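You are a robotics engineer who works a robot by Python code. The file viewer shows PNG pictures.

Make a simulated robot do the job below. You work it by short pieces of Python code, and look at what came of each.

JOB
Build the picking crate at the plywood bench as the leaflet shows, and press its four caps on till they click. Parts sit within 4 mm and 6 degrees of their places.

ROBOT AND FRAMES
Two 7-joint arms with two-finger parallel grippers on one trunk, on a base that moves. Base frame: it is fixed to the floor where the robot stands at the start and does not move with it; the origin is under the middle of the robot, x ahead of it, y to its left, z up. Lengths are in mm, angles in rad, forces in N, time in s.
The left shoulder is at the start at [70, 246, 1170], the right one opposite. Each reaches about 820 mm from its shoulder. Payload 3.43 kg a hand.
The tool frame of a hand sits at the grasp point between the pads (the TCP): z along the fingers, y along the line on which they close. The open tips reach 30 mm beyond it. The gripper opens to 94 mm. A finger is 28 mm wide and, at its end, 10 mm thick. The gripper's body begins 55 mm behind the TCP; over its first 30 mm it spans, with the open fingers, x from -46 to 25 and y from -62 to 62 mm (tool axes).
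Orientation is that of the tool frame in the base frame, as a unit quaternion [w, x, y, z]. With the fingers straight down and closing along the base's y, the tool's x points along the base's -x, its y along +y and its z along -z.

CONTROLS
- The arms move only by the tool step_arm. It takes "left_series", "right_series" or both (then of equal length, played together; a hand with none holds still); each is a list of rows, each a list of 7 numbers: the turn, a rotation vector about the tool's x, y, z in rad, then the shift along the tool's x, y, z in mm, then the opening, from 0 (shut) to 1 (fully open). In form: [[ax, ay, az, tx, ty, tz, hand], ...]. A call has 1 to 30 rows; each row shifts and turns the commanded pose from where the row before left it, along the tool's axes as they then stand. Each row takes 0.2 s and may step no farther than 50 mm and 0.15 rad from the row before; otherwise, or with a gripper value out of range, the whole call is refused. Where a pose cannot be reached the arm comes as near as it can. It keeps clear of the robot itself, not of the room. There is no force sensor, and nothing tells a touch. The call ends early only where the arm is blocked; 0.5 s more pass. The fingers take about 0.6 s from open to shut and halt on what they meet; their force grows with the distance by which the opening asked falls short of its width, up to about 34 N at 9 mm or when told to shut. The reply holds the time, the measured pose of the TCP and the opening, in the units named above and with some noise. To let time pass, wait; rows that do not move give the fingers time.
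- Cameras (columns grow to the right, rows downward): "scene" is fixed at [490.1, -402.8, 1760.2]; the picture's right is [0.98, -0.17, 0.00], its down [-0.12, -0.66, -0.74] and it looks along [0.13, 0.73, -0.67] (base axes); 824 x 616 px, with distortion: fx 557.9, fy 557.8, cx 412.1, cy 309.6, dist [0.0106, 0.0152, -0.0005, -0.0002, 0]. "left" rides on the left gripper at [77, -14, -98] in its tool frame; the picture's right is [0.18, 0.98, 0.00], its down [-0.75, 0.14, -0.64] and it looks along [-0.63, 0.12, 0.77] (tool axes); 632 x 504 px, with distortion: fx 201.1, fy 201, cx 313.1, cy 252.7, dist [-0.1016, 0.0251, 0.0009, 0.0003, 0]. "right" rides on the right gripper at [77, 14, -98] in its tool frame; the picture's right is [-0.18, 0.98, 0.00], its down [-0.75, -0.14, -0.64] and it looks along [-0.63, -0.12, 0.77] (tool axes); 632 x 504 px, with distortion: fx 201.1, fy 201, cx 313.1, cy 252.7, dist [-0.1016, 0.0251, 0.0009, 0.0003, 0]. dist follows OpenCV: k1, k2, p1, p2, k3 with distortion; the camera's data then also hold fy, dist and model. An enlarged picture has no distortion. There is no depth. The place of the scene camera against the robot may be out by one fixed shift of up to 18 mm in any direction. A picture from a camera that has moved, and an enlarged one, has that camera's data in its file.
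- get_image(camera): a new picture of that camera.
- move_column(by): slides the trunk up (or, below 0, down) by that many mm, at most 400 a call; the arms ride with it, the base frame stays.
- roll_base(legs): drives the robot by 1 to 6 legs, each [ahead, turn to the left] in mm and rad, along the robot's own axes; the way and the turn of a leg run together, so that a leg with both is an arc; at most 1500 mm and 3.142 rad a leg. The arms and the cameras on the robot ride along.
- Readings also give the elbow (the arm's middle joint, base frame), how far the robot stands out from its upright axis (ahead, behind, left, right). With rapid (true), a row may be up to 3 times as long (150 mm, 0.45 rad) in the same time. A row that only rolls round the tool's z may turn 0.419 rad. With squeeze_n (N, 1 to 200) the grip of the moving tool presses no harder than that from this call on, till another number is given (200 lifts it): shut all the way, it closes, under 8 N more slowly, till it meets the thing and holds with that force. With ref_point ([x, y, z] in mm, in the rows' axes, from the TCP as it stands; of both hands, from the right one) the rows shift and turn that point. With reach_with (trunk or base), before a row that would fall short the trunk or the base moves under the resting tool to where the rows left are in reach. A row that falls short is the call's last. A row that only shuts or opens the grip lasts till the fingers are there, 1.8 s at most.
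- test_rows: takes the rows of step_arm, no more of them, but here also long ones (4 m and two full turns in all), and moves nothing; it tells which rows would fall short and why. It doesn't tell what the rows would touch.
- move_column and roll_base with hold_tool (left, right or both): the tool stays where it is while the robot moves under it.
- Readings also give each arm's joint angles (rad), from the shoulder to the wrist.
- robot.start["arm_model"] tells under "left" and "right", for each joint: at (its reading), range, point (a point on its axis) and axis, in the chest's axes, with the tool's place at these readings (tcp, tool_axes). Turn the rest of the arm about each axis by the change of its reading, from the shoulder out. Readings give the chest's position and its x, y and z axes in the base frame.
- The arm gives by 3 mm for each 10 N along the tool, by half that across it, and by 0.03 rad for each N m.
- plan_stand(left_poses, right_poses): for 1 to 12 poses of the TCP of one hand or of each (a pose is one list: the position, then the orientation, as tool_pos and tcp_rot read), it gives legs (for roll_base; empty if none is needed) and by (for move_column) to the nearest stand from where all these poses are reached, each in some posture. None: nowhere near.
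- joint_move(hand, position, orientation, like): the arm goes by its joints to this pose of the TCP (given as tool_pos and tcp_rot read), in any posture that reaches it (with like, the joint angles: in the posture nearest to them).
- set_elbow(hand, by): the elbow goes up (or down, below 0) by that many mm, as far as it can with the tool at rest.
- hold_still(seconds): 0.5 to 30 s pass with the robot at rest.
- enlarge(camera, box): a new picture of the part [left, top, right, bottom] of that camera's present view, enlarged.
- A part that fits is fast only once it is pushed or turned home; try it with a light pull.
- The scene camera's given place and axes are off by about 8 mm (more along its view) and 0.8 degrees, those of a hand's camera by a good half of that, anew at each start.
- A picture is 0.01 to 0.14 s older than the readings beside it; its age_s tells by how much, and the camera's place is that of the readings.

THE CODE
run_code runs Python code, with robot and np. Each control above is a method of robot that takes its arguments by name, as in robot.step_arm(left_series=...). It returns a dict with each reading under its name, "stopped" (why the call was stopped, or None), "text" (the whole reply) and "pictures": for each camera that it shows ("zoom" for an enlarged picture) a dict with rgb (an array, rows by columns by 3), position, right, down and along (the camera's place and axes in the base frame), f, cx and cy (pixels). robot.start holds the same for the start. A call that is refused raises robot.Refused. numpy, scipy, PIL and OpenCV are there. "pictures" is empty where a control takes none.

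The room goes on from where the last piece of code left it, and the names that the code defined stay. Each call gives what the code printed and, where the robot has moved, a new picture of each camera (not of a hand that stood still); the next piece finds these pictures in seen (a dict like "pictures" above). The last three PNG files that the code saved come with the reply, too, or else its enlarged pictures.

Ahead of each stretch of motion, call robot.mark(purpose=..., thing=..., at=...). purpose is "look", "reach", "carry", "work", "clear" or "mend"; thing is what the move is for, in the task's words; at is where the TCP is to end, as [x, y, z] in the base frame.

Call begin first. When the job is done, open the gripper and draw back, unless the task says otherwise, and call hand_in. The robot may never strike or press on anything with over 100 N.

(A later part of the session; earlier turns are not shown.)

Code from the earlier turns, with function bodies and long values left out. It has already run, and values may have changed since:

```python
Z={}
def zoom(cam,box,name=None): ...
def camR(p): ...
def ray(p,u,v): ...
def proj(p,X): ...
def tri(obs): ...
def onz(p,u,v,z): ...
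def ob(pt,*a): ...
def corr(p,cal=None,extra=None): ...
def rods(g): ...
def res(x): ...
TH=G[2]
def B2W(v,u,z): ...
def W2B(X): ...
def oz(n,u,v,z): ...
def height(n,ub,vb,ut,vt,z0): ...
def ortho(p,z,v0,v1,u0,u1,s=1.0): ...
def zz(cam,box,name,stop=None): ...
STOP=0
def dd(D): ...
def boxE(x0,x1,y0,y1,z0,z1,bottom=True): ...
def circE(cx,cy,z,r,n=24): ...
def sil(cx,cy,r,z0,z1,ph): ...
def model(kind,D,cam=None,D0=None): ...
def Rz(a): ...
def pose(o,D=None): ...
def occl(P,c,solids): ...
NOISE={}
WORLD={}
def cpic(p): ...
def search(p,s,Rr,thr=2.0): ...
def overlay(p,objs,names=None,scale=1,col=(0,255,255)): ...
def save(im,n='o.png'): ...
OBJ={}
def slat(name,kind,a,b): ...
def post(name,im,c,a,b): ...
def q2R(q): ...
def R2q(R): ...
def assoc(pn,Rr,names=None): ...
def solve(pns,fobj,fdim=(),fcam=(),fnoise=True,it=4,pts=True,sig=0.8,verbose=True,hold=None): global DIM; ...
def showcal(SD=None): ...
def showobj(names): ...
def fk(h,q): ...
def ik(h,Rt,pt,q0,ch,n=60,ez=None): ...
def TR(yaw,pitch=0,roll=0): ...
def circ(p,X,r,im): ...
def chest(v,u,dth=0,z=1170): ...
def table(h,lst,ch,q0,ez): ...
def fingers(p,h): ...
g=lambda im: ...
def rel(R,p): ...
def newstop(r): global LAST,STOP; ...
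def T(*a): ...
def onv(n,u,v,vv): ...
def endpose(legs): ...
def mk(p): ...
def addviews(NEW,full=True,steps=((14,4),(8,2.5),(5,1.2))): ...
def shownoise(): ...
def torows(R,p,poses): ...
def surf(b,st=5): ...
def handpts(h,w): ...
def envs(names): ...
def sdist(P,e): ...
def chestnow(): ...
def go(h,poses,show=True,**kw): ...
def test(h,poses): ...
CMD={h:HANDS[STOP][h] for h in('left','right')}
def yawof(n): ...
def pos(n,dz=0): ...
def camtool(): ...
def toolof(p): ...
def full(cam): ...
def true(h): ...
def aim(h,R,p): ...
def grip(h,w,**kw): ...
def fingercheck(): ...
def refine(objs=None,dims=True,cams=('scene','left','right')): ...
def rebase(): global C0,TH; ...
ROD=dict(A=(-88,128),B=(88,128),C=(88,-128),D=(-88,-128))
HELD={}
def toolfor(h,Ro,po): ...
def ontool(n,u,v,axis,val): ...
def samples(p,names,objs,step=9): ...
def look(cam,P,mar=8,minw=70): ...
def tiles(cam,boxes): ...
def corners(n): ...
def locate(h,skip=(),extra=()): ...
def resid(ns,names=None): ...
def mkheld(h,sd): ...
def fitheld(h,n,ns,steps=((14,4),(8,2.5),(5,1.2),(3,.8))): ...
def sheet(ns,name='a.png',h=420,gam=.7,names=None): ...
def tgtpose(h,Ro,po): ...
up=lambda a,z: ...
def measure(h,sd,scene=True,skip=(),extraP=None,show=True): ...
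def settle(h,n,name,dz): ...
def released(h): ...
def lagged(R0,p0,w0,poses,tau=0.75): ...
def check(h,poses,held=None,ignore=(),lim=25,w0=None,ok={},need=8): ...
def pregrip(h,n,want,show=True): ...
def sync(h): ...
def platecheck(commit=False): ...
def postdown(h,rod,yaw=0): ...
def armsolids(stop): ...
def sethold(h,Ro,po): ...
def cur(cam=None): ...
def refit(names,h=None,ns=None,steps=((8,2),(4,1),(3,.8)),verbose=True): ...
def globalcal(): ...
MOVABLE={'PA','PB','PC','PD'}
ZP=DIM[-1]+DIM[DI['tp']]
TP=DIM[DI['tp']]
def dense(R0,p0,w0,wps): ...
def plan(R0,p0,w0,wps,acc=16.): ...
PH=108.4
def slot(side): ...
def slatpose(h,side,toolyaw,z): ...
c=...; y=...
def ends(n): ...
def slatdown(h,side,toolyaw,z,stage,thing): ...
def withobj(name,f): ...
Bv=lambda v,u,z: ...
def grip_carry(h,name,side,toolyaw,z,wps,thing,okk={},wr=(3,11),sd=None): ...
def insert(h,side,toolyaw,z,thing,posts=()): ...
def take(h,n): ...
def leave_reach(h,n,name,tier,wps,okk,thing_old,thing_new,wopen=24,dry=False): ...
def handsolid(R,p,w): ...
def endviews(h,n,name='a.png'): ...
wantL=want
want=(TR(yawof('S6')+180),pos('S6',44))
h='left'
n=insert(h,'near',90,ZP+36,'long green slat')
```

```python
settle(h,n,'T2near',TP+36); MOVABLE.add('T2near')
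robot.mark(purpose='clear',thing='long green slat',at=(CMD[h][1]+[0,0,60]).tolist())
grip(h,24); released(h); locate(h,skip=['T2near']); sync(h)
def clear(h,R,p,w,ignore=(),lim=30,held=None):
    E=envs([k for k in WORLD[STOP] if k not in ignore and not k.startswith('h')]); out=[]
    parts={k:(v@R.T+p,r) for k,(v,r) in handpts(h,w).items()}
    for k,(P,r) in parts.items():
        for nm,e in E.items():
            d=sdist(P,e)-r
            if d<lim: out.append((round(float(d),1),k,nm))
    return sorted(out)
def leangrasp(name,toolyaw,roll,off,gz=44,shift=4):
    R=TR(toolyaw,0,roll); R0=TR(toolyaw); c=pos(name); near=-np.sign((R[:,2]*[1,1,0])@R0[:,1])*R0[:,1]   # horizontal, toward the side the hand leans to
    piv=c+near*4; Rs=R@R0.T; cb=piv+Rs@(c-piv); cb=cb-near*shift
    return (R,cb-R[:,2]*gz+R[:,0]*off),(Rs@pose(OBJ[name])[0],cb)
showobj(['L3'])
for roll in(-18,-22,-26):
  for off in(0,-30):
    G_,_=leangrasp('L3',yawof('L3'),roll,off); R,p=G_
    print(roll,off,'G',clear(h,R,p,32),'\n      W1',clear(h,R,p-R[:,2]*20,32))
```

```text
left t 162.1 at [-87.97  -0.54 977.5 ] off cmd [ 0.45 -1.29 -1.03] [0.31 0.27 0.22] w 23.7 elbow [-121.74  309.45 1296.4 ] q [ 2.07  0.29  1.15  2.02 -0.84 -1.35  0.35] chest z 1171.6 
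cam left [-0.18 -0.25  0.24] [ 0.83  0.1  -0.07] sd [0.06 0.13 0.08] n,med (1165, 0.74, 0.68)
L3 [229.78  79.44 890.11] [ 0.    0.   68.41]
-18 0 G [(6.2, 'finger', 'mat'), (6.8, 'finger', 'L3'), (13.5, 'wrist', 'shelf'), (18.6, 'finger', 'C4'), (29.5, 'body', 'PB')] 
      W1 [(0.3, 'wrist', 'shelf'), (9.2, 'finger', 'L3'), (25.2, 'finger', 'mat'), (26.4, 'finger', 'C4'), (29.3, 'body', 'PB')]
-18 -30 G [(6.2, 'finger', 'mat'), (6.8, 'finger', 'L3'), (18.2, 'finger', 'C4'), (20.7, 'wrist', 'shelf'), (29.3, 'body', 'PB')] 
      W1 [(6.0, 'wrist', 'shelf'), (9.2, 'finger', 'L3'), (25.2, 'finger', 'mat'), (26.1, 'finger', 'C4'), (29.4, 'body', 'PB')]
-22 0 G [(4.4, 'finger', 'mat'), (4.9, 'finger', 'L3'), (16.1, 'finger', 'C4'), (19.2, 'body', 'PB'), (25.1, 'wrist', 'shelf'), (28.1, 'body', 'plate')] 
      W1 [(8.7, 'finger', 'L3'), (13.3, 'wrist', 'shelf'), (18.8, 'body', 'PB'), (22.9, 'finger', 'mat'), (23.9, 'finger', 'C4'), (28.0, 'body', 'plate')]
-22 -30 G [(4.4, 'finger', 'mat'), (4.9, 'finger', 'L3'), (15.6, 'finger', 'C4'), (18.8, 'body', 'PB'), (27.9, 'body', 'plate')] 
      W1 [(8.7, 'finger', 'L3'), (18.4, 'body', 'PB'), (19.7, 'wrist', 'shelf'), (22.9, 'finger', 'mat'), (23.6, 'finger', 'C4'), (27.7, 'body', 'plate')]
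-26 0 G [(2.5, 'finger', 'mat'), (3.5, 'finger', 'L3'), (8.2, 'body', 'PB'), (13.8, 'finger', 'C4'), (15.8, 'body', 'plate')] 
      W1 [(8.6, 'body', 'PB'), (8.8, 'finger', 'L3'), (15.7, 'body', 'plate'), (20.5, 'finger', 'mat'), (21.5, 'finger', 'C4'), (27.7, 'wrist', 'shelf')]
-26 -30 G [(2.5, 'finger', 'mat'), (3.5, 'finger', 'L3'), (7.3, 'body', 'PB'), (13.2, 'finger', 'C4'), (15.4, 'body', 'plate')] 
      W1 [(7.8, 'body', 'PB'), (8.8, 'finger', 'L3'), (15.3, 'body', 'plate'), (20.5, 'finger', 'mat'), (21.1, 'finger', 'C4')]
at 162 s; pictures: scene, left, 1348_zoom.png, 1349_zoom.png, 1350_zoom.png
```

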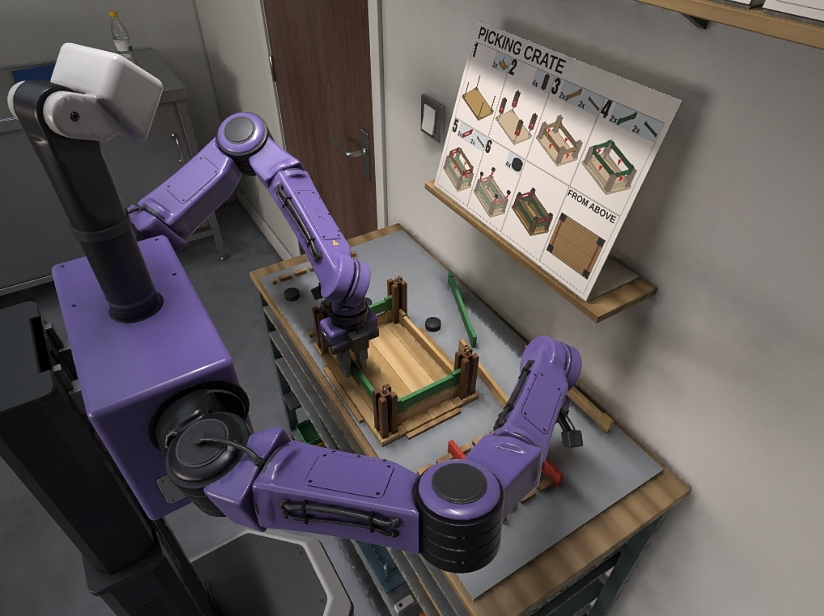

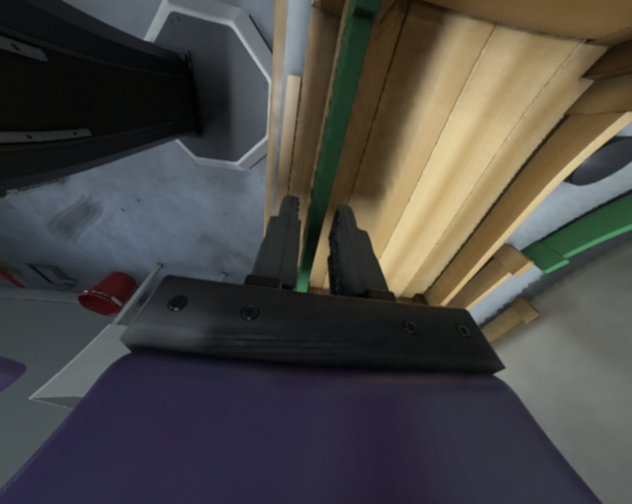

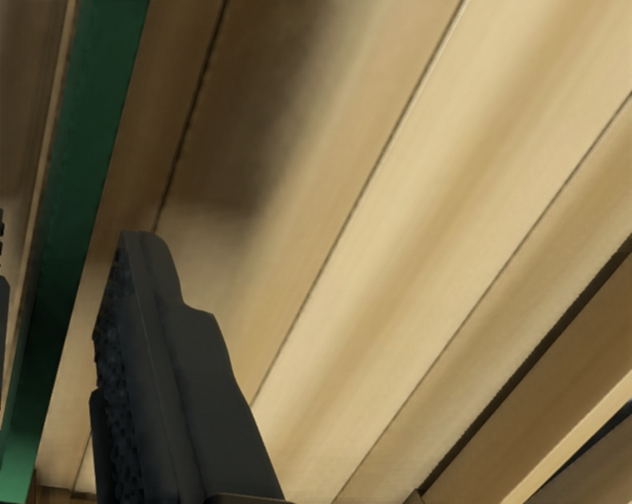

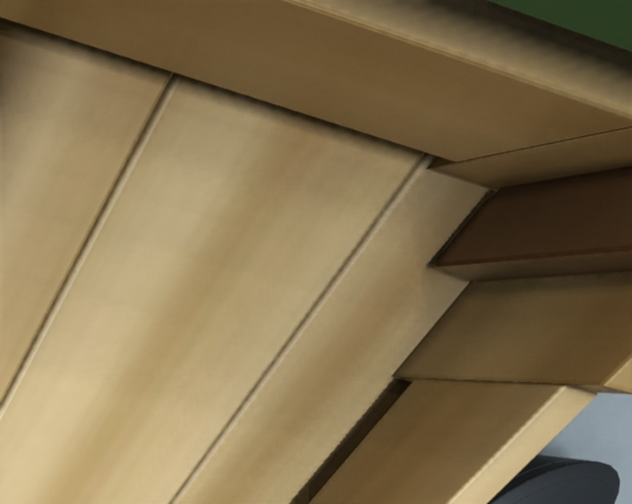

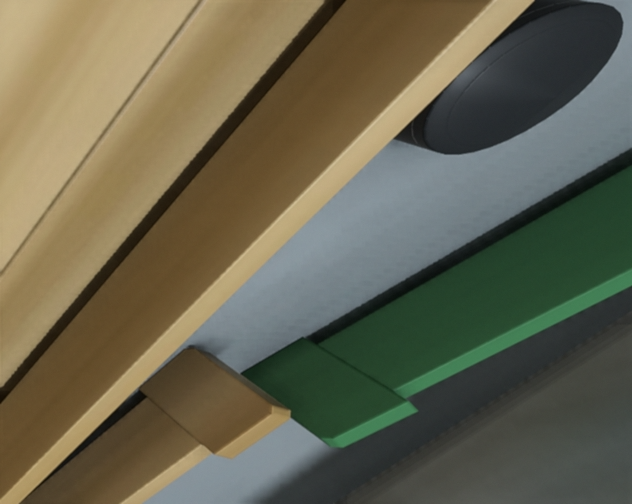

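```python
def crate(): return [k for k in WORLD[STOP] if k in MOVABLE]
def recrate(h=None,show=True):
    global ZP
    ns=[look('scene',np.r_[corners(k),[B2W(*ROD[k[1]],ZP+119)]],6) for k in('PA','PB','PC','PD')]+[look('scene',[B2W(v,u,ZP+z) for v in(-100,100) for u in uu for z in(0,70)],4) for uu in((0,140),(-140,0))]
    if h: ns+=cur(h)
    q0=OBJ['plate']['q'].copy(); st_=[k for k in WORLD[STOP] if not k.startswith('h')]
    for Rr,sg in((8,2),(4,1),(3,.8)):
        for k in ns: assoc(k,Rr,st_)
        solve(ns,crate()+['plate'],sig=sg,verbose=False)
    d=OBJ['plate']['q']-q0; print('plate shift',Rz(-TH)[:2,:2]@d[:2],np.degrees(d[2]).round(3),resid(ns,['plate']),'all',resid(ns))
    for k in crate(): print(' ',k,W2B(pos(k)),round(yawof(k),2),resid(ns,[k]))
    if show: sheet(ns[4:6],h=520)
    return ns
ns=recrate('left'); print(resid(cur('left')),NOISE[('left',STOP)])
```

```text
plate shift [-0.09 -0.19] -0.009 (502, 0.48, 0.85) all (5292, 0.31, 0.93)
  PA [-88.58 126.13 901.98] 1.94 (80, 0.52, 0.74)
  PB [ 87.3  127.54 901.98] -2.42 (466, 0.41, 0.89)
  PC [  87.66 -127.93  901.98] -0.07 (587, 0.39, 0.89)
  PD [ -88.35 -127.91  902.  ] 0.05 (404, 0.46, 0.96)
  T1left [ -0.24 125.88 902.  ] 0.37 (81, 0.6, 0.72)
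  T1right [   0.51 -127.6   902.  ] 0.28 (257, 0.27, 0.99)
  T1far [ 87.29  -0.54 902.  ] 90.28 (794, 0.15, 0.99)
  T1near [-88.31  -2.41 902.  ] -90.33 (447, 0.22, 0.94)
  T2left [ -0.44 126.59 938.  ] 1.38 (13, 0.17, 1.0)
  T2right [  -0.28 -127.17  938.  ] 0.0 (443, 0.32, 0.98)
  T2near [-87.86  -0.44 938.  ] -90.16 (542, 0.27, 0.96)
(1534, 0.33, 0.9) [-0.    0.    0.    0.35  1.47  1.6 ]
at 162 s; pictures: a.png
```

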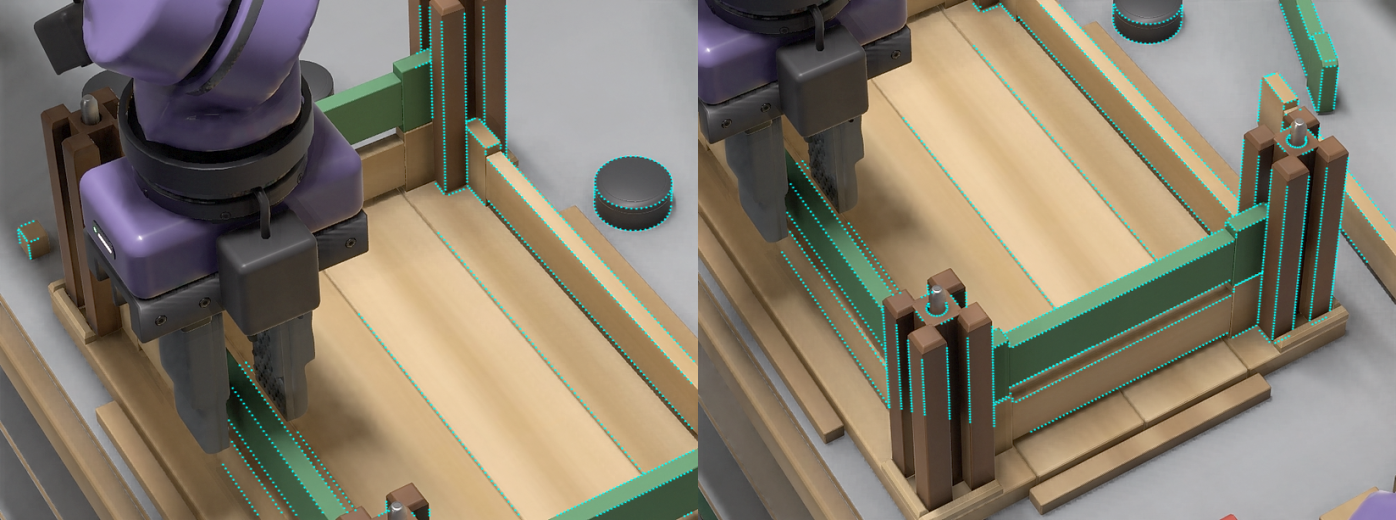

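```python
def setb(k,v,u,y): OBJ[k]['q']=np.r_[B2W(v,u,0)[:2],TH+np.radians(y)]
setb('PA',-87.9,127.65,.31); setb('T1left',-.24,127.4,-.19); setb('T2left',-.45,128.09,.06); setb('T1near',-88.35,-.14,-90.32)
NOISE[('left',STOP)]*=0.5; sync(h)
GL3,SL3=leangrasp('L3',yawof('L3'),-21,-20,gz=45,shift=4.5); R,p=GL3; zt=R[:,2]
W1=p-zt*24; W2=W1+Bv(-50,-35,32); W3=W2+Bv(-35,-15,70)
p0=CMD[h][1]; print(W2B(p),W2B(W1),W2B(W2),W2B(W3))
ps=plan(CMD[h][0],p0,24,[dict(p=p0+[0,0,35],v=25),dict(p=np.r_[p0[:2],1060]+Bv(10,0,0),b=45),dict(R=R,p=W3,b=60,w=34),dict(p=W2,b=30,v=30),dict(p=W1,v=16)])
check(h,ps,ok={('finger','T2near'):5,('finger','L3'):6}); test(h,ps)
```

```text
[211.37  65.22 933.56] [203.37  68.38 955.96] [153.37  33.38 987.96] [ 118.37   18.38 1057.96]
left 16 rows; ik err 0.0 q end [ 1.69  0.34  1.28  1.24 -1.24 -1.23 -0.68] | near: [(7.9, 'finger', 'T2near', 0), (10.9, 'wrist', 'shelf', 15), (12.1, 'body', 'PB', 13), (13.6, 'finger', 'L3', 15), (17.9, 'forearm', 'shelf', 15), (19.9, 'body', 'plate', 12), (22.7, 'finger', 'T1near', 0), (23.9, 'finger', 'C4', 15)]
test: every row is in reach
at 162 s; pictures: scene
```

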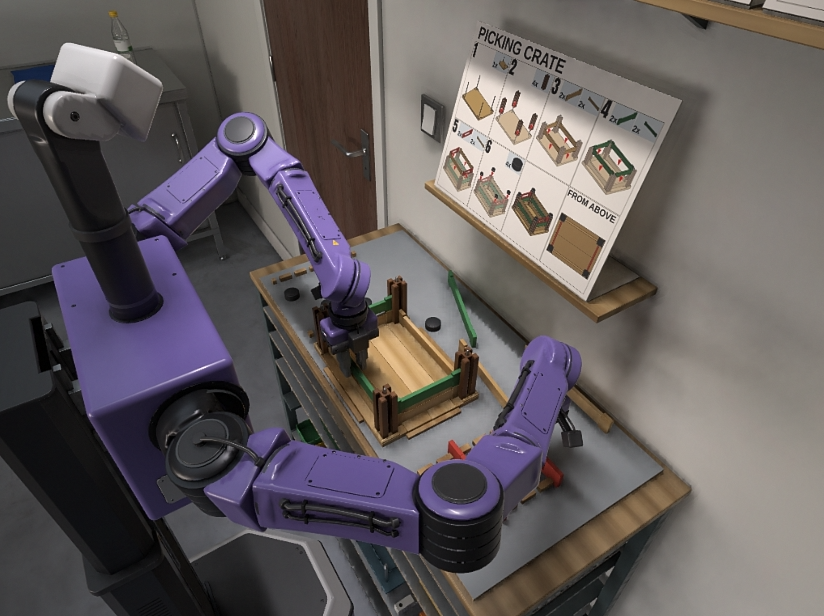

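```python
W1=p-zt*19
ps=plan(CMD[h][0],p0,24,[dict(p=p0+[0,0,35],v=25),dict(p=np.r_[p0[:2],1060]+Bv(10,0,0),b=45),dict(R=R,p=W3,b=60,w=34),dict(p=W2,b=30,v=28),dict(p=W1,v=14)])
check(h,ps,ok={('finger','T2near'):5,('finger','L3'):6})
robot.mark(purpose='reach',thing='long green slat',at=p.tolist())
go(h,ps)
e=pregrip(h,'L3',(R,W1))
s_=look('scene',np.array([[0,0,-260],[0,0,40],[100,0,-100],[-80,0,-100]])@R.T+W1,15); save(g(Z[s_]['rgb']),'b.png')
```

```text
left 17 rows; ik err 0.0 q end [ 1.68  0.34  1.28  1.23 -1.24 -1.22 -0.69] | near: [(7.9, 'finger', 'T2near', 0), (9.6, 'finger', 'L3', 16), (11.9, 'body', 'PB', 13), (13.7, 'wrist', 'shelf', 19), (19.5, 'body', 'plate', 13), (20.7, 'forearm', 'shelf', 16), (22.1, 'finger', 'C4', 16), (22.7, 'finger', 'T1near', 0), (23.1, 'finger', 'mat', 16)]
left t 166.0 at [205.43  64.74 950.9 ] off cmd [ 0.4  -2.99 -0.4 ] [-0.16 -0.14 -0.31] w 33.9 elbow [ -98.14  317.76 1199.  ] q [ 1.7   0.33  1.25  1.22 -1.22 -1.2  -0.7 ] chest z 1169.7 
cam left [-0.39 -0.01 -0.05] [ 0.79  1.05 -0.15] sd [0.14 0.13 0.07] n,med (852, 0.48, 0.81)
true-want in tool [-2.51  0.7  -0.51] [-0.31 -0.57  0.13] (534, 0.39, 0.94)
at 166 s; pictures: scene, left, a.png, b.png
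```

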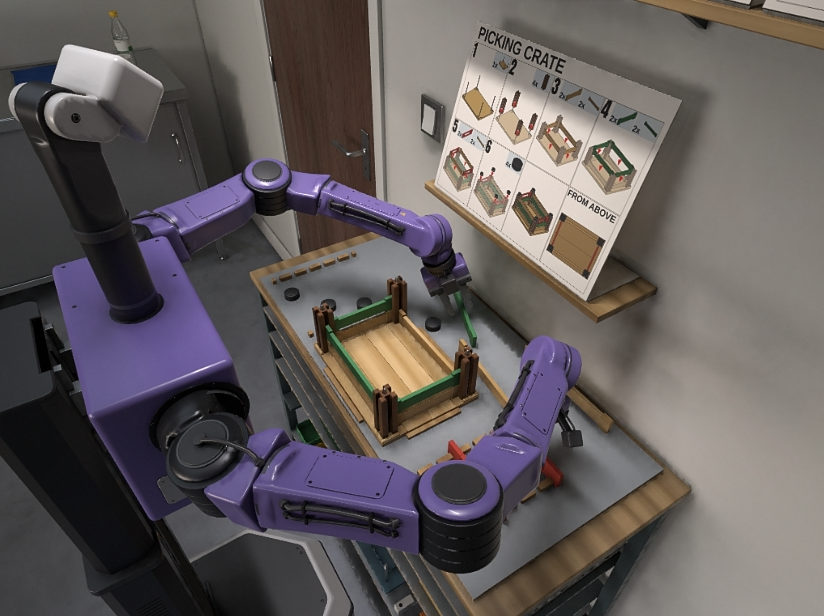

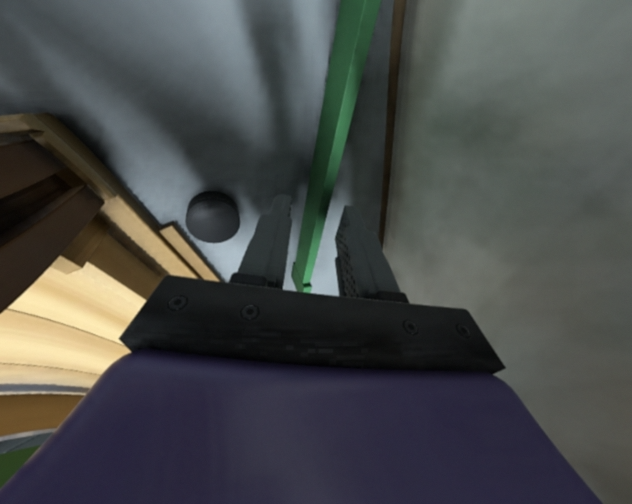

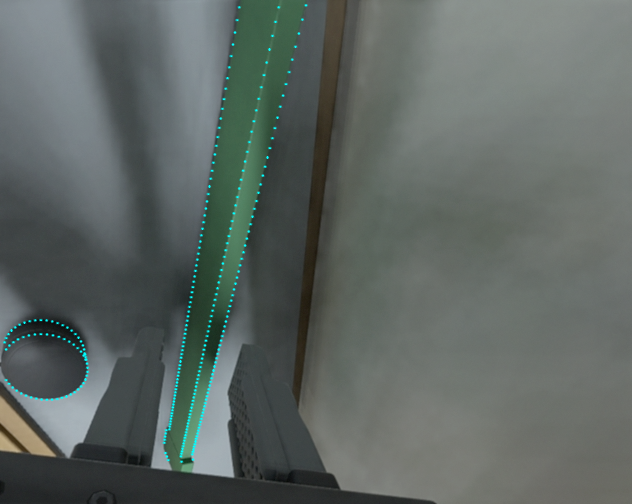

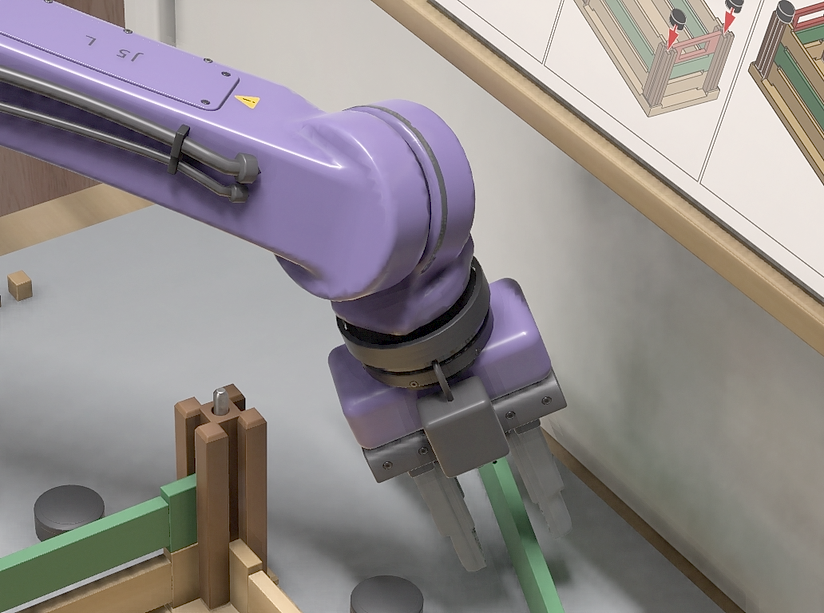

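```python
ns=recrate(None,show=False)
locate(h); sync(h)
ps=plan(*CMD[h],[dict(R=R,p=p,v=8)]); check(h,ps,ok={('finger','L3'):4,('finger','mat'):4})
ps+= [(R,p,w) for w in(27,21,15,9,0,0)]
go(h,ps); print(LAST['left_gripper_width'])
WORLD[STOP].remove('L3'); locate(h); Rt,pt=true(h)
OBJ['tmp']=dict(kind='long',R=SL3[0],p=SL3[1]); take(h,'tmp'); del OBJ['tmp']; print(HELD[h][2])
n=measure(h,[.015,.02,.015,2,1,3],show=False); ev=endviews(h,n)
```

```text
plate shift [-0.09 -0.1 ] 0.018 (375, 0.43, 0.95) all (6087, 0.24, 0.96)
  PA [-87.85 127.61 901.98] 0.54 (601, 0.26, 0.99)
  PB [ 87.32 127.54 901.98] -2.65 (492, 0.37, 0.93)
  PC [  87.6  -127.96  901.98] -0.1 (586, 0.38, 0.88)
  PD [ -88.36 -127.91  902.  ] 0.06 (436, 0.49, 0.95)
  T1left [ -0.35 127.63 902.  ] 0.04 (395, 0.17, 0.97)
  T1right [   0.5  -127.61  902.  ] 0.25 (260, 0.28, 0.99)
  T1far [ 87.26  -0.59 902.  ] 90.25 (523, 0.19, 1.0)
  T1near [-88.33  -0.18 902.  ] -90.29 (324, 0.09, 0.97)
  T2left [ -0.39 128.12 938.  ] 0.08 (400, 0.2, 0.99)
  T2right [  -0.32 -127.18  938.  ] 0.0 (442, 0.31, 0.98)
  T2near [-87.83  -0.06 938.  ] -90.15 (551, 0.09, 0.99)
cam left [-0.19  0.   -0.04] [0.7  1.56 0.26] sd [0.13 0.12 0.07] n,med (673, 0.4, 0.91)
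left 3 rows; ik err 0.0 q end [ 1.66  0.3   1.24  1.17 -1.23 -1.18 -0.73] | near: [(5.4, 'finger', 'mat', 2), (6.9, 'finger', 'L3', 2), (15.7, 'finger', 'C4', 2), (15.9, 'wrist', 'shelf', 0), (21.7, 'body', 'PB', 3), (24.5, 'forearm', 'shelf', 0)]
left t 168.5 at [212.4   64.67 933.9 ] off cmd [ 1.03 -0.54  0.34] [ 0.62  0.1  -0.2 ] w 6.8 elbow [ -93.96  312.02 1183.3 ] q [ 1.64  0.29  1.26  1.16 -1.25 -1.2  -0.72] chest z 1172.6 
6.8
cam left [-0.16 -0.01  0.21] [ 2.11  1.51 -1.08] sd [0.17 0.2  0.14] n,med (152, 1.15, 0.53)
[18.1  -0.2  46.31]
cam left [-0.17  0.06  0.01] [1.07 1.36 0.77] sd [0.15 0.19 0.14] n,med (174, 0.74, 0.78)
held hl72 in tool [18.1   0.21 47.57] change [0.   0.41 1.26] [ 0.33 -0.02 -0.04] fit [(69, 0.33, 0.93)] sd [0.97 0.42 0.51] [0.86 2.   1.78]
hl72 [234.68  76.15 889.16] [-20.44  -0.05  68.15]
held hl72 in tool [17.34 -0.28 45.63] change [-0.76 -0.48 -1.94] [0.24 0.29 0.15] fit [(68, 0.42, 0.91), (111, 0.38, 0.78)] sd [0.53 0.22 0.23] [0.42 1.59 0.97]
hl72 [233.33  75.86 890.79] [-20.2   -0.37  68.12]
at 169 s; pictures: scene, left, a.png
```

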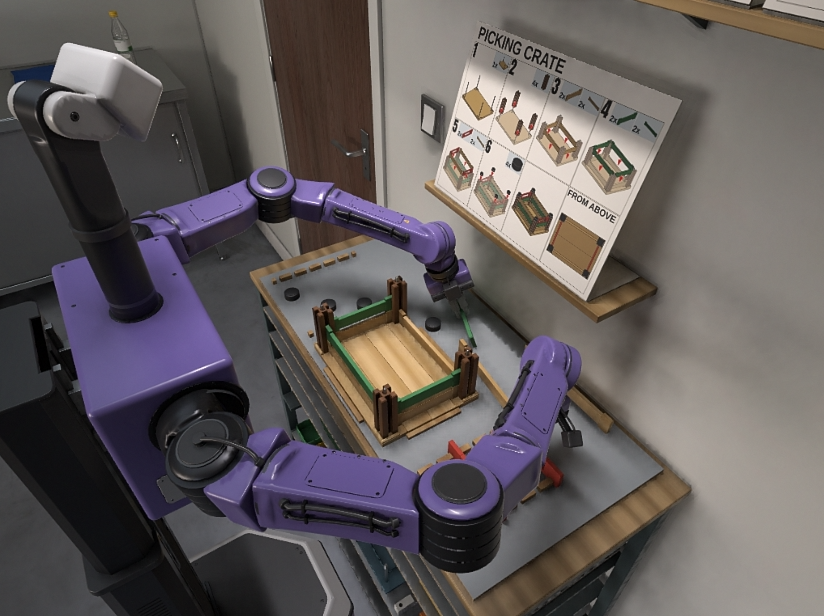

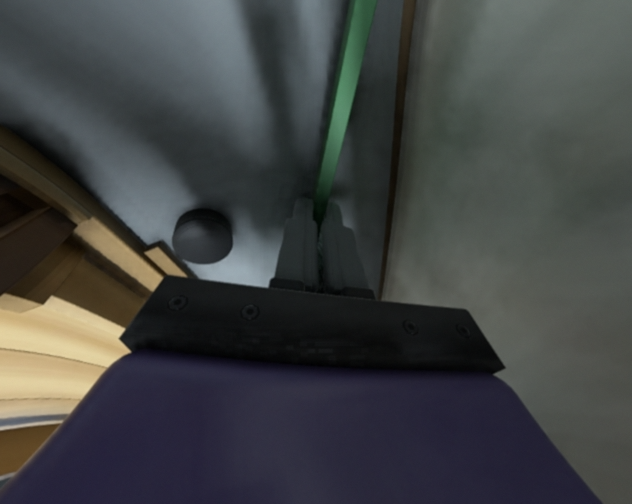

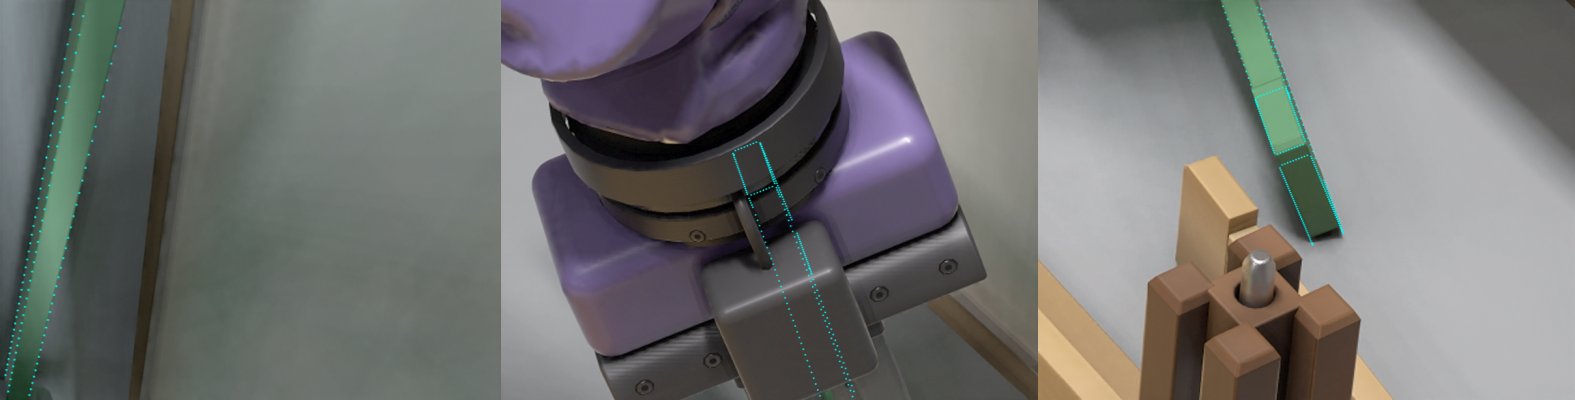

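```python
HELD[h][2]=np.array([19.6,0,45.5]); HELD[h][1]=np.diag(np.sign(np.diag(HELD[h][1])))
CMD[h]=(R,p,0)
Ro,co=slatpose(h,'far',90,ZP+PH+8); Rh_,ph_=toolfor(h,Ro,co); hov=dict(R=Rh_,p=ph_)
ps=plan(R,p,0,[dict(p=p-zt*20,v=12,b=8),dict(p=W2+[0,0,8]+Bv(5,5,0),b=25,v=25),dict(p=W3+Bv(15,0,25),R=TR(76,0,-16),b=45),dict(R=hov['R'],p=up(hov,40)+Bv(3,0,0),b=25),dict(p=hov['p'],v=18)])
check(h,ps,HELD[h],ok={('held','mat'):-1,('held','plate'):4,('held','PB'):5,('held','PC'):5}); test(h,ps)
robot.mark(purpose='carry',thing='long green slat',at=up(hov,36-PH-8).tolist())
go(h,ps)
n=measure(h,[.01,.01,.01,2,1,1.5],show=False); ev=endviews(h,n); c,y=slot('far'); print('slot',W2B(c),y)
```

```text
left 14 rows; ik err 0.0 q end [ 1.98  0.1   1.24  1.23 -0.55 -1.76  0.01] | near: [(2.2, 'held', 'L4', 3), (2.7, 'held', 'mat', 0), (4.7, 'body', 'shelf', 7), (5.1, 'held', 'plate', 16), (7.9, 'held', 'PC', 13), (9.3, 'held', 'PB', 13), (12.0, 'wrist', 'shelf', 2), (14.1, 'finger', 'mat', 0), (14.5, 'body', 'PB', 3), (19.0, 'forearm', 'shelf', 2), (24.9, 'body', 'plate', 3)]
Traceback (most recent call last):
  File "code83", line 6, in <module>
    check(h,ps,HELD[h],ok={('held','mat'):-1,('held','plate'):4,('held','PB'):5,('held','PC'):5}); test(h,ps)
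    ~~~~~^^^^^^^^^^^^^^^^^^^^^^^^^^^^^^^^^^^^^^^^^^^^^^^^^^^^^^^^^^^^^^^^^^^^^^^^^^^^^^^^^^^^^^^^
RuntimeError: too near: [(2.2, 'held', 'L4', 3), (4.7, 'body', 'shelf', 7)] ik 0.0
at 169 s; pictures: none, as the robot has not moved
```

```python
ps=plan(R,p,0,[dict(p=p-zt*20,v=12,b=8),dict(p=B2W(160,36,992),R=TR(84,0,-21),b=22,v=22),dict(p=B2W(112,5,1062),R=TR(88,0,-17),b=35,v=32),dict(R=hov['R'],p=up(hov,42)+Bv(0,0,0),b=25),dict(p=hov['p'],v=18)])
check(h,ps,HELD[h],ok={('held','mat'):-1,('held','plate'):4,('held','PB'):5,('held','PC'):5}); test(h,ps)
robot.mark(purpose='carry',thing='long green slat',at=up(hov,36-PH-8).tolist())
go(h,ps)
n=measure(h,[.01,.01,.01,2,1,1.5],show=False); ev=endviews(h,n); c,y=slot('far'); print('slot',W2B(c),y)
```

```text
left 15 rows; ik err 0.0 q end [ 1.96  0.1   1.27  1.23 -0.57 -1.78  0.02] | near: [(2.7, 'held', 'mat', 0), (5.1, 'held', 'plate', 17), (7.9, 'held', 'PC', 14), (9.3, 'held', 'PB', 14), (12.9, 'held', 'L4', 2), (13.1, 'wrist', 'shelf', 2), (14.1, 'finger', 'mat', 0), (16.0, 'body', 'PB', 4), (20.2, 'forearm', 'shelf', 2), (22.2, 'body', 'plate', 3)]
test: every row is in reach
left t 172.2 at [  88.    -21.34 1063.9 ] off cmd [ 0.75 -1.54  0.  ] [ 0.57 -0.03 -0.02] w 6.8 elbow [-104.88  248.71 1278.1 ] q [ 1.97  0.09  1.25  1.22 -0.56 -1.77  0.01] chest z 1173.7 
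cam left [-0.08  0.01  0.  ] [ 0.32  0.35 -0.02] sd [0.12 0.11 0.06] n,med (1720, 0.44, 0.89)
held hl73 in tool [19.6  -0.05 45.66] change [ 0.   -0.05  0.16] [ 0.18 -0.    0.02] fit [(70, 0.14, 1.0)] sd [0.54 0.36 0.17] [0.77 1.86 1.23]
hl73 [  87.66   -0.15 1018.15] [-0.   -0.48 90.23]
held hl73 in tool [19.12 -0.13 44.59] change [-0.48 -0.07 -1.06] [ 0.07 -0.44 -0.04] fit [(70, 0.18, 1.0), (172, 0.24, 0.98)] sd [0.1  0.17 0.05] [0.09 0.24 0.2 ]
hl73 [  87.59   -0.64 1019.21] [ 0.07 -0.04 90.27]
slot [ 87.17  -0.2  901.98] 90.22384636402982
at 172 s; pictures: scene, left, a.png
```

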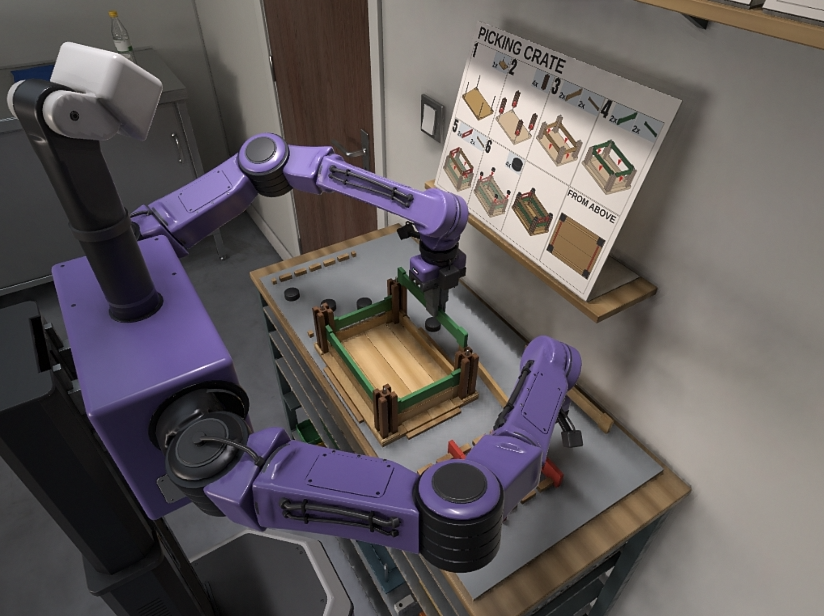

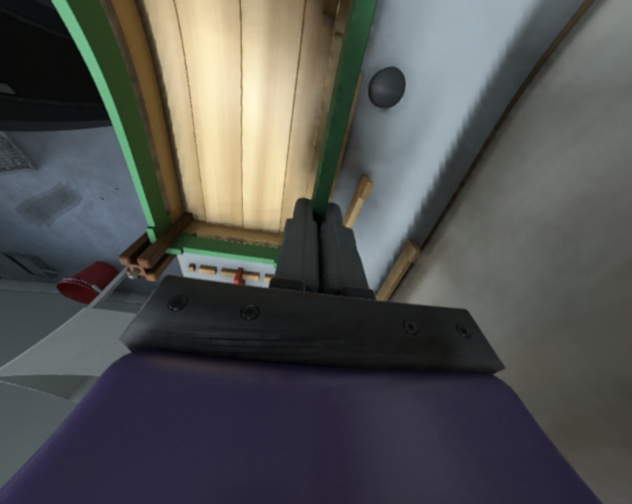

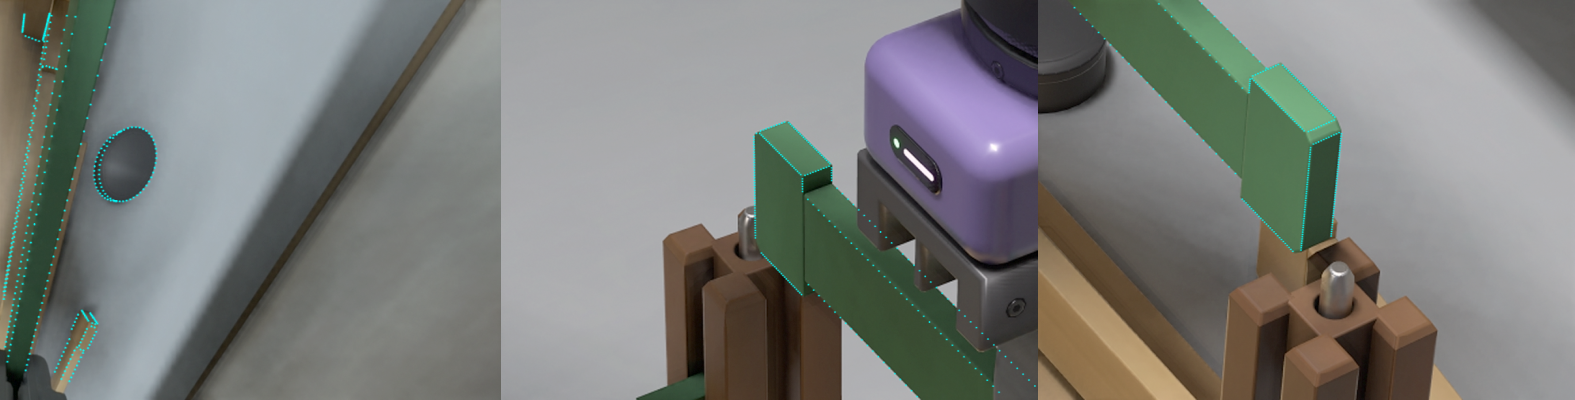

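```python
n=insert(h,'far',90,ZP+36,'long green slat')
```

```text
left 7 rows; ik err 0.0 q end [ 1.92  0.1   1.24  1.26 -0.63 -1.7   0.  ] | near: [(0.5, 'held', 'PB', 9), (0.7, 'held', 'PC', 9), (5.4, 'held', 'plate', 0), (19.1, 'held', 'T2right', 6), (19.4, 'held', 'T2left', 6)]
left t 174.1 at [  88.42  -21.08 1033.2 ] off cmd [ 1.25 -1.41 -1.64] [ 0.13  0.22 -0.  ] w 6.8 elbow [-101.13  253.57 1260.  ] q [ 1.91  0.1   1.25  1.24 -0.63 -1.72  0.01] chest z 1173.7 
cam left [-0.12  0.04  0.05] [0.05 0.79 1.05] sd [0.1  0.1  0.05] n,med (1522, 0.43, 0.89)
held hl74 in tool [19.12 -0.2  44.69] change [-0.   -0.07  0.09] [-0.04 -0.01  0.09] fit [(69, 0.18, 0.97)] sd [0.25 0.31 0.17] [0.32 0.65 0.49]
hl74 [ 87.17  -0.58 990.04] [ 0.03 -0.06 90.14]
held hl74 in tool [19.2  -0.1  44.59] change [ 0.08  0.1  -0.09] [-0.04  0.01 -0.12] fit [(70, 0.21, 0.99), (121, 0.16, 0.97)] sd [0.1  0.2  0.05] [0.1  0.23 0.2 ]
hl74 [ 87.27  -0.5  990.13] [-0.01 -0.07 90.27]
threaded: off [ 0.1  -0.29 -0.27] slip deg 0.08476499855063663 slip mm [ 0.08  0.03 -0.  ]
left 5 rows; ik err 0.0 q end [ 1.83  0.1   1.21  1.27 -0.75 -1.61 -0.01] | near: [(0.0, 'held', 'T1far', 4), (0.5, 'held', 'PB', 7), (0.5, 'held', 'PC', 0), (5.4, 'held', 'plate', 0), (6.5, 'held', 'T2right', 3), (7.0, 'held', 'T2left', 7), (7.2, 'held', 'T1right', 4), (7.7, 'held', 'T1left', 7), (19.5, 'finger', 'T1far', 4)]
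left t 175.5 at [ 88.25 -19.07 982.8 ] off cmd [1.05 0.68 0.66] [-0.03  0.17  0.03] w 6.8 elbow [ -98.4   253.14 1241.  ] q [ 1.84  0.1   1.2   1.26 -0.73 -1.6  -0.02] chest z 1173.8 
cam left [-0.12 -0.01  0.05] [0.   0.53 0.23] sd [0.07 0.08 0.05] n,med (1061, 0.35, 0.9)
held hl75 in tool [19.2  -0.43 44.69] change [-0.   -0.33  0.09] [ 0.44 -0.01  0.14] fit [(69, 0.34, 0.99)] sd [0.25 0.32 0.17] [0.32 0.65 0.49]
hl75 [ 86.6   -0.02 938.68] [ 0.41  0.12 90.16]
held hl75 in tool [19.08 -0.14 44.46] change [-0.12  0.29 -0.22] [-0.38 -0.08 -0.17] fit [(70, 0.44, 0.94), (76, 0.2, 0.95)] sd [0.2  0.24 0.11] [0.19 0.37 0.26]
hl75 [ 86.89  -0.14 938.9 ] [ 0.03  0.2  90.33]
target z 937.9964020038146
at 176 s; pictures: scene, left, a.png
```

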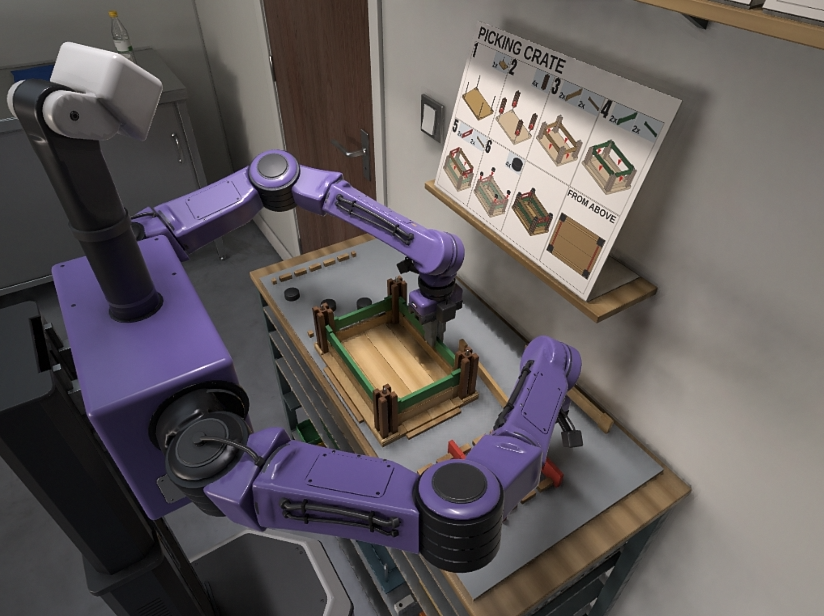

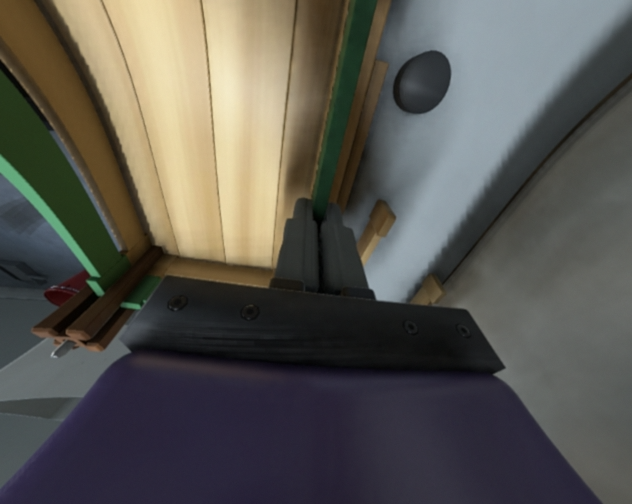

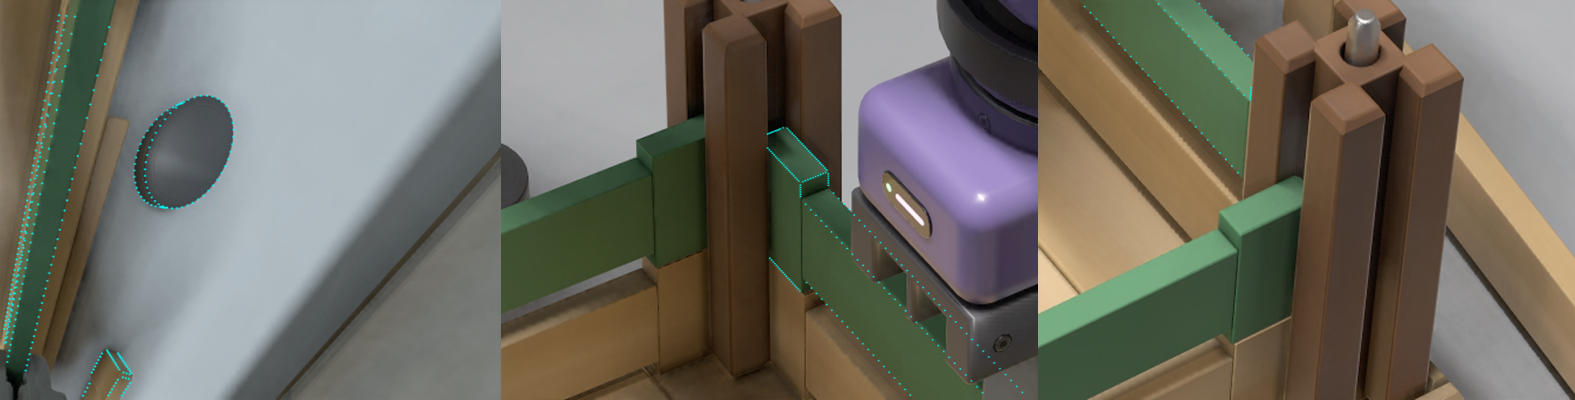

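```python
capz=32.0
want=(TR(180),pos('C4',capz)); wantL=want; showobj(['C1','C2','C3','C4'])
wp=lambda p0:[dict(p=p0+[0,0,28],v=20,b=10),dict(p=B2W(95,5,1035),R=TR(120),b=25),dict(p=B2W(122,38,1015),R=TR(180,-10),b=25,w=56),dict(p=B2W(132,52,965),R=TR(180,-10),b=20,v=25),dict(p=want[1]+[0,0,22],R=TR(180,-2),v=16)]
settle(h,n,'T2far',TP+36); MOVABLE.add('T2far')
robot.mark(purpose='clear',thing='long green slat',at=(CMD[h][1]+[0,0,45]).tolist())
grip(h,24); released(h); locate(h,skip=['T2far'])
ps=leave_reach(h,None,'T2far',1,wp,{('finger','C4'):6},'','cap',dry=True)
```

```text
C1 [-82.52 339.16 890.11] [  0.     0.   -21.48]
C2 [-26.07 254.63 890.11] [  0.     0.   -21.55]
C3 [ 48.19 215.55 890.11] [  0.     0.   -21.55]
C4 [148.16  73.21 890.11] [  0.     0.   -21.55]
left t 176.1 at [ 89.66 -19.85 981.6 ] off cmd [ 2.46 -0.09 -0.54] [-0.32  0.39  0.12] w 23.8 elbow [ -98.58  255.14 1238.5 ] q [ 1.84  0.1   1.2   1.26 -0.72 -1.6  -0.03] chest z 1173.7 
cam left [ 0.04 -0.02  0.04] [-0.13 -0.4   1.08] sd [0.07 0.08 0.05] n,med (1164, 0.36, 0.85)
left 19 rows; ik err 0.0 q end [ 1.93  0.14  0.84  1.19 -0.59 -1.32  1.14] | near: [(3.9, 'body', 'PB', 16), (7.4, 'finger', 'T2far', 1), (9.5, 'wrist', 'shelf', 18), (10.4, 'finger', 'PB', 15), (11.0, 'finger', 'C4', 18), (11.9, 'body', 'plate', 15), (16.6, 'forearm', 'shelf', 18), (17.4, 'body', 'shelf', 6), (23.5, 'finger', 'mat', 18)]
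Traceback (most recent call last):
  File "code86", line 8, in <module>
    ps=leave_reach(h,None,'T2far',1,wp,{('finger','C4'):6},'','cap',dry=True)
  File "code65", line 16, in leave_reach
    check(h,ps,w0=wopen,ok=o); test(h,ps)
    ~~~~~^^^^^^^^^^^^^^^^^^^^
RuntimeError: too near: [(3.9, 'body', 'PB', 16)] ik 0.0
at 176 s; pictures: scene, left, 1535_zoom.png, 1536_zoom.png, 1537_zoom.png
```

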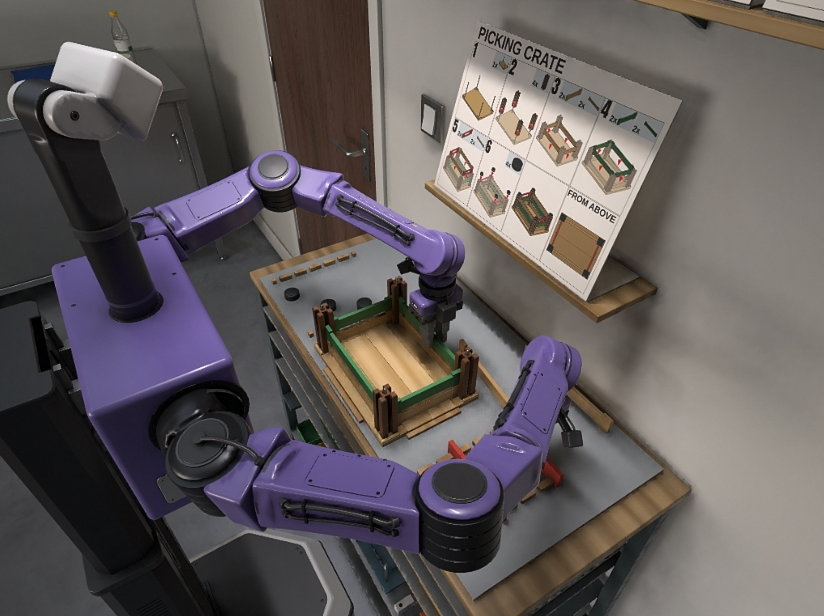

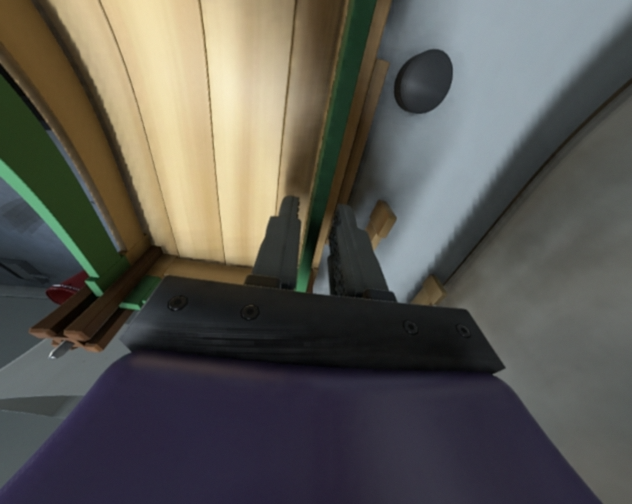

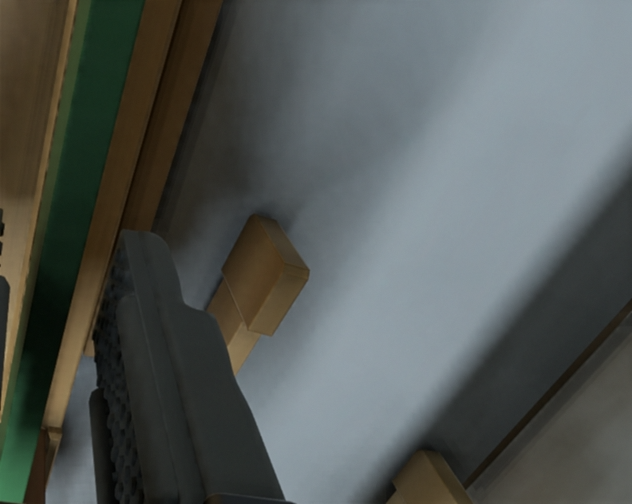

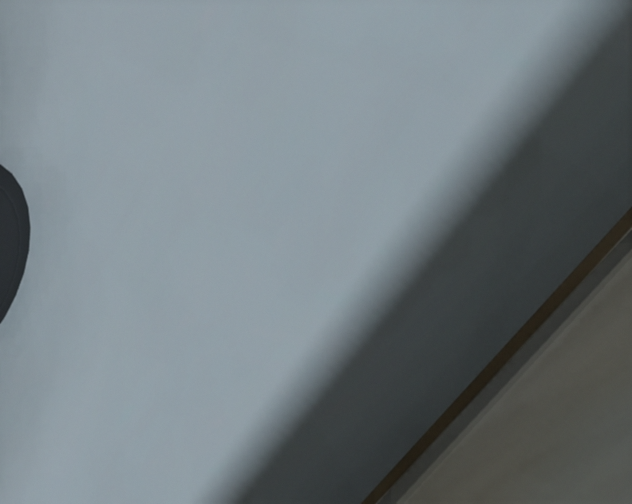

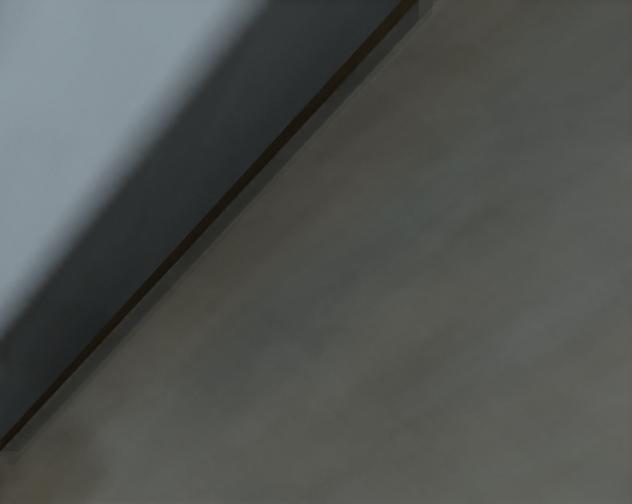

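```python
want=(TR(168),pos('C4',capz)); wantL=want
wp=lambda p0:[dict(p=p0+[0,0,28],v=20,b=10),dict(p=B2W(95,0,1035),R=TR(115),b=25),dict(p=B2W(124,28,1015),R=TR(168,-10),b=25,w=56),dict(p=B2W(138,48,962),R=TR(168,-8),b=18,v=25),dict(p=want[1]+[0,0,19],R=TR(168,-1.5),v=14)]
ps=leave_reach(h,None,'T2far',1,wp,{('finger','C4'):6},'','cap',dry=True)
robot.mark(purpose='reach',thing='cap',at=want[1].tolist())
go(h,ps); e=pregrip(h,'C4',(TR(168,-1.5),want[1]+[0,0,19]))
```

```text
left 18 rows; ik err 0.0 q end [ 1.9   0.16  0.89  1.18 -0.62 -1.35  0.95] | near: [(7.4, 'finger', 'T2far', 1), (10.1, 'finger', 'C4', 18), (10.8, 'wrist', 'shelf', 17), (17.4, 'body', 'shelf', 6), (17.6, 'body', 'PB', 14), (17.9, 'forearm', 'shelf', 17), (18.5, 'finger', 'plate', 17), (20.6, 'finger', 'mat', 17), (21.1, 'body', 'plate', 15)]
test: every row is in reach
left t 180.2 at [149.07  73.67 940.  ] off cmd [ 0.92  0.46 -1.11] [ 0.18 -0.17 -0.02] w 55.6 elbow [ -99.07  278.13 1247.8 ] q [ 1.9   0.16  0.9   1.18 -0.63 -1.36  0.96] chest z 1171.0 
cam left [-0.13 -0.   -0.08] [-0.5   0.04 -0.16] sd [0.04 0.02 0.02] n,med (1457, 0.53, 0.81)
true-want in tool [ 0.16  0.13 -0.33] [-0.29 -0.26  0.12] (202, 0.69, 0.73)
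at 180 s; pictures: scene, left, a.png
```

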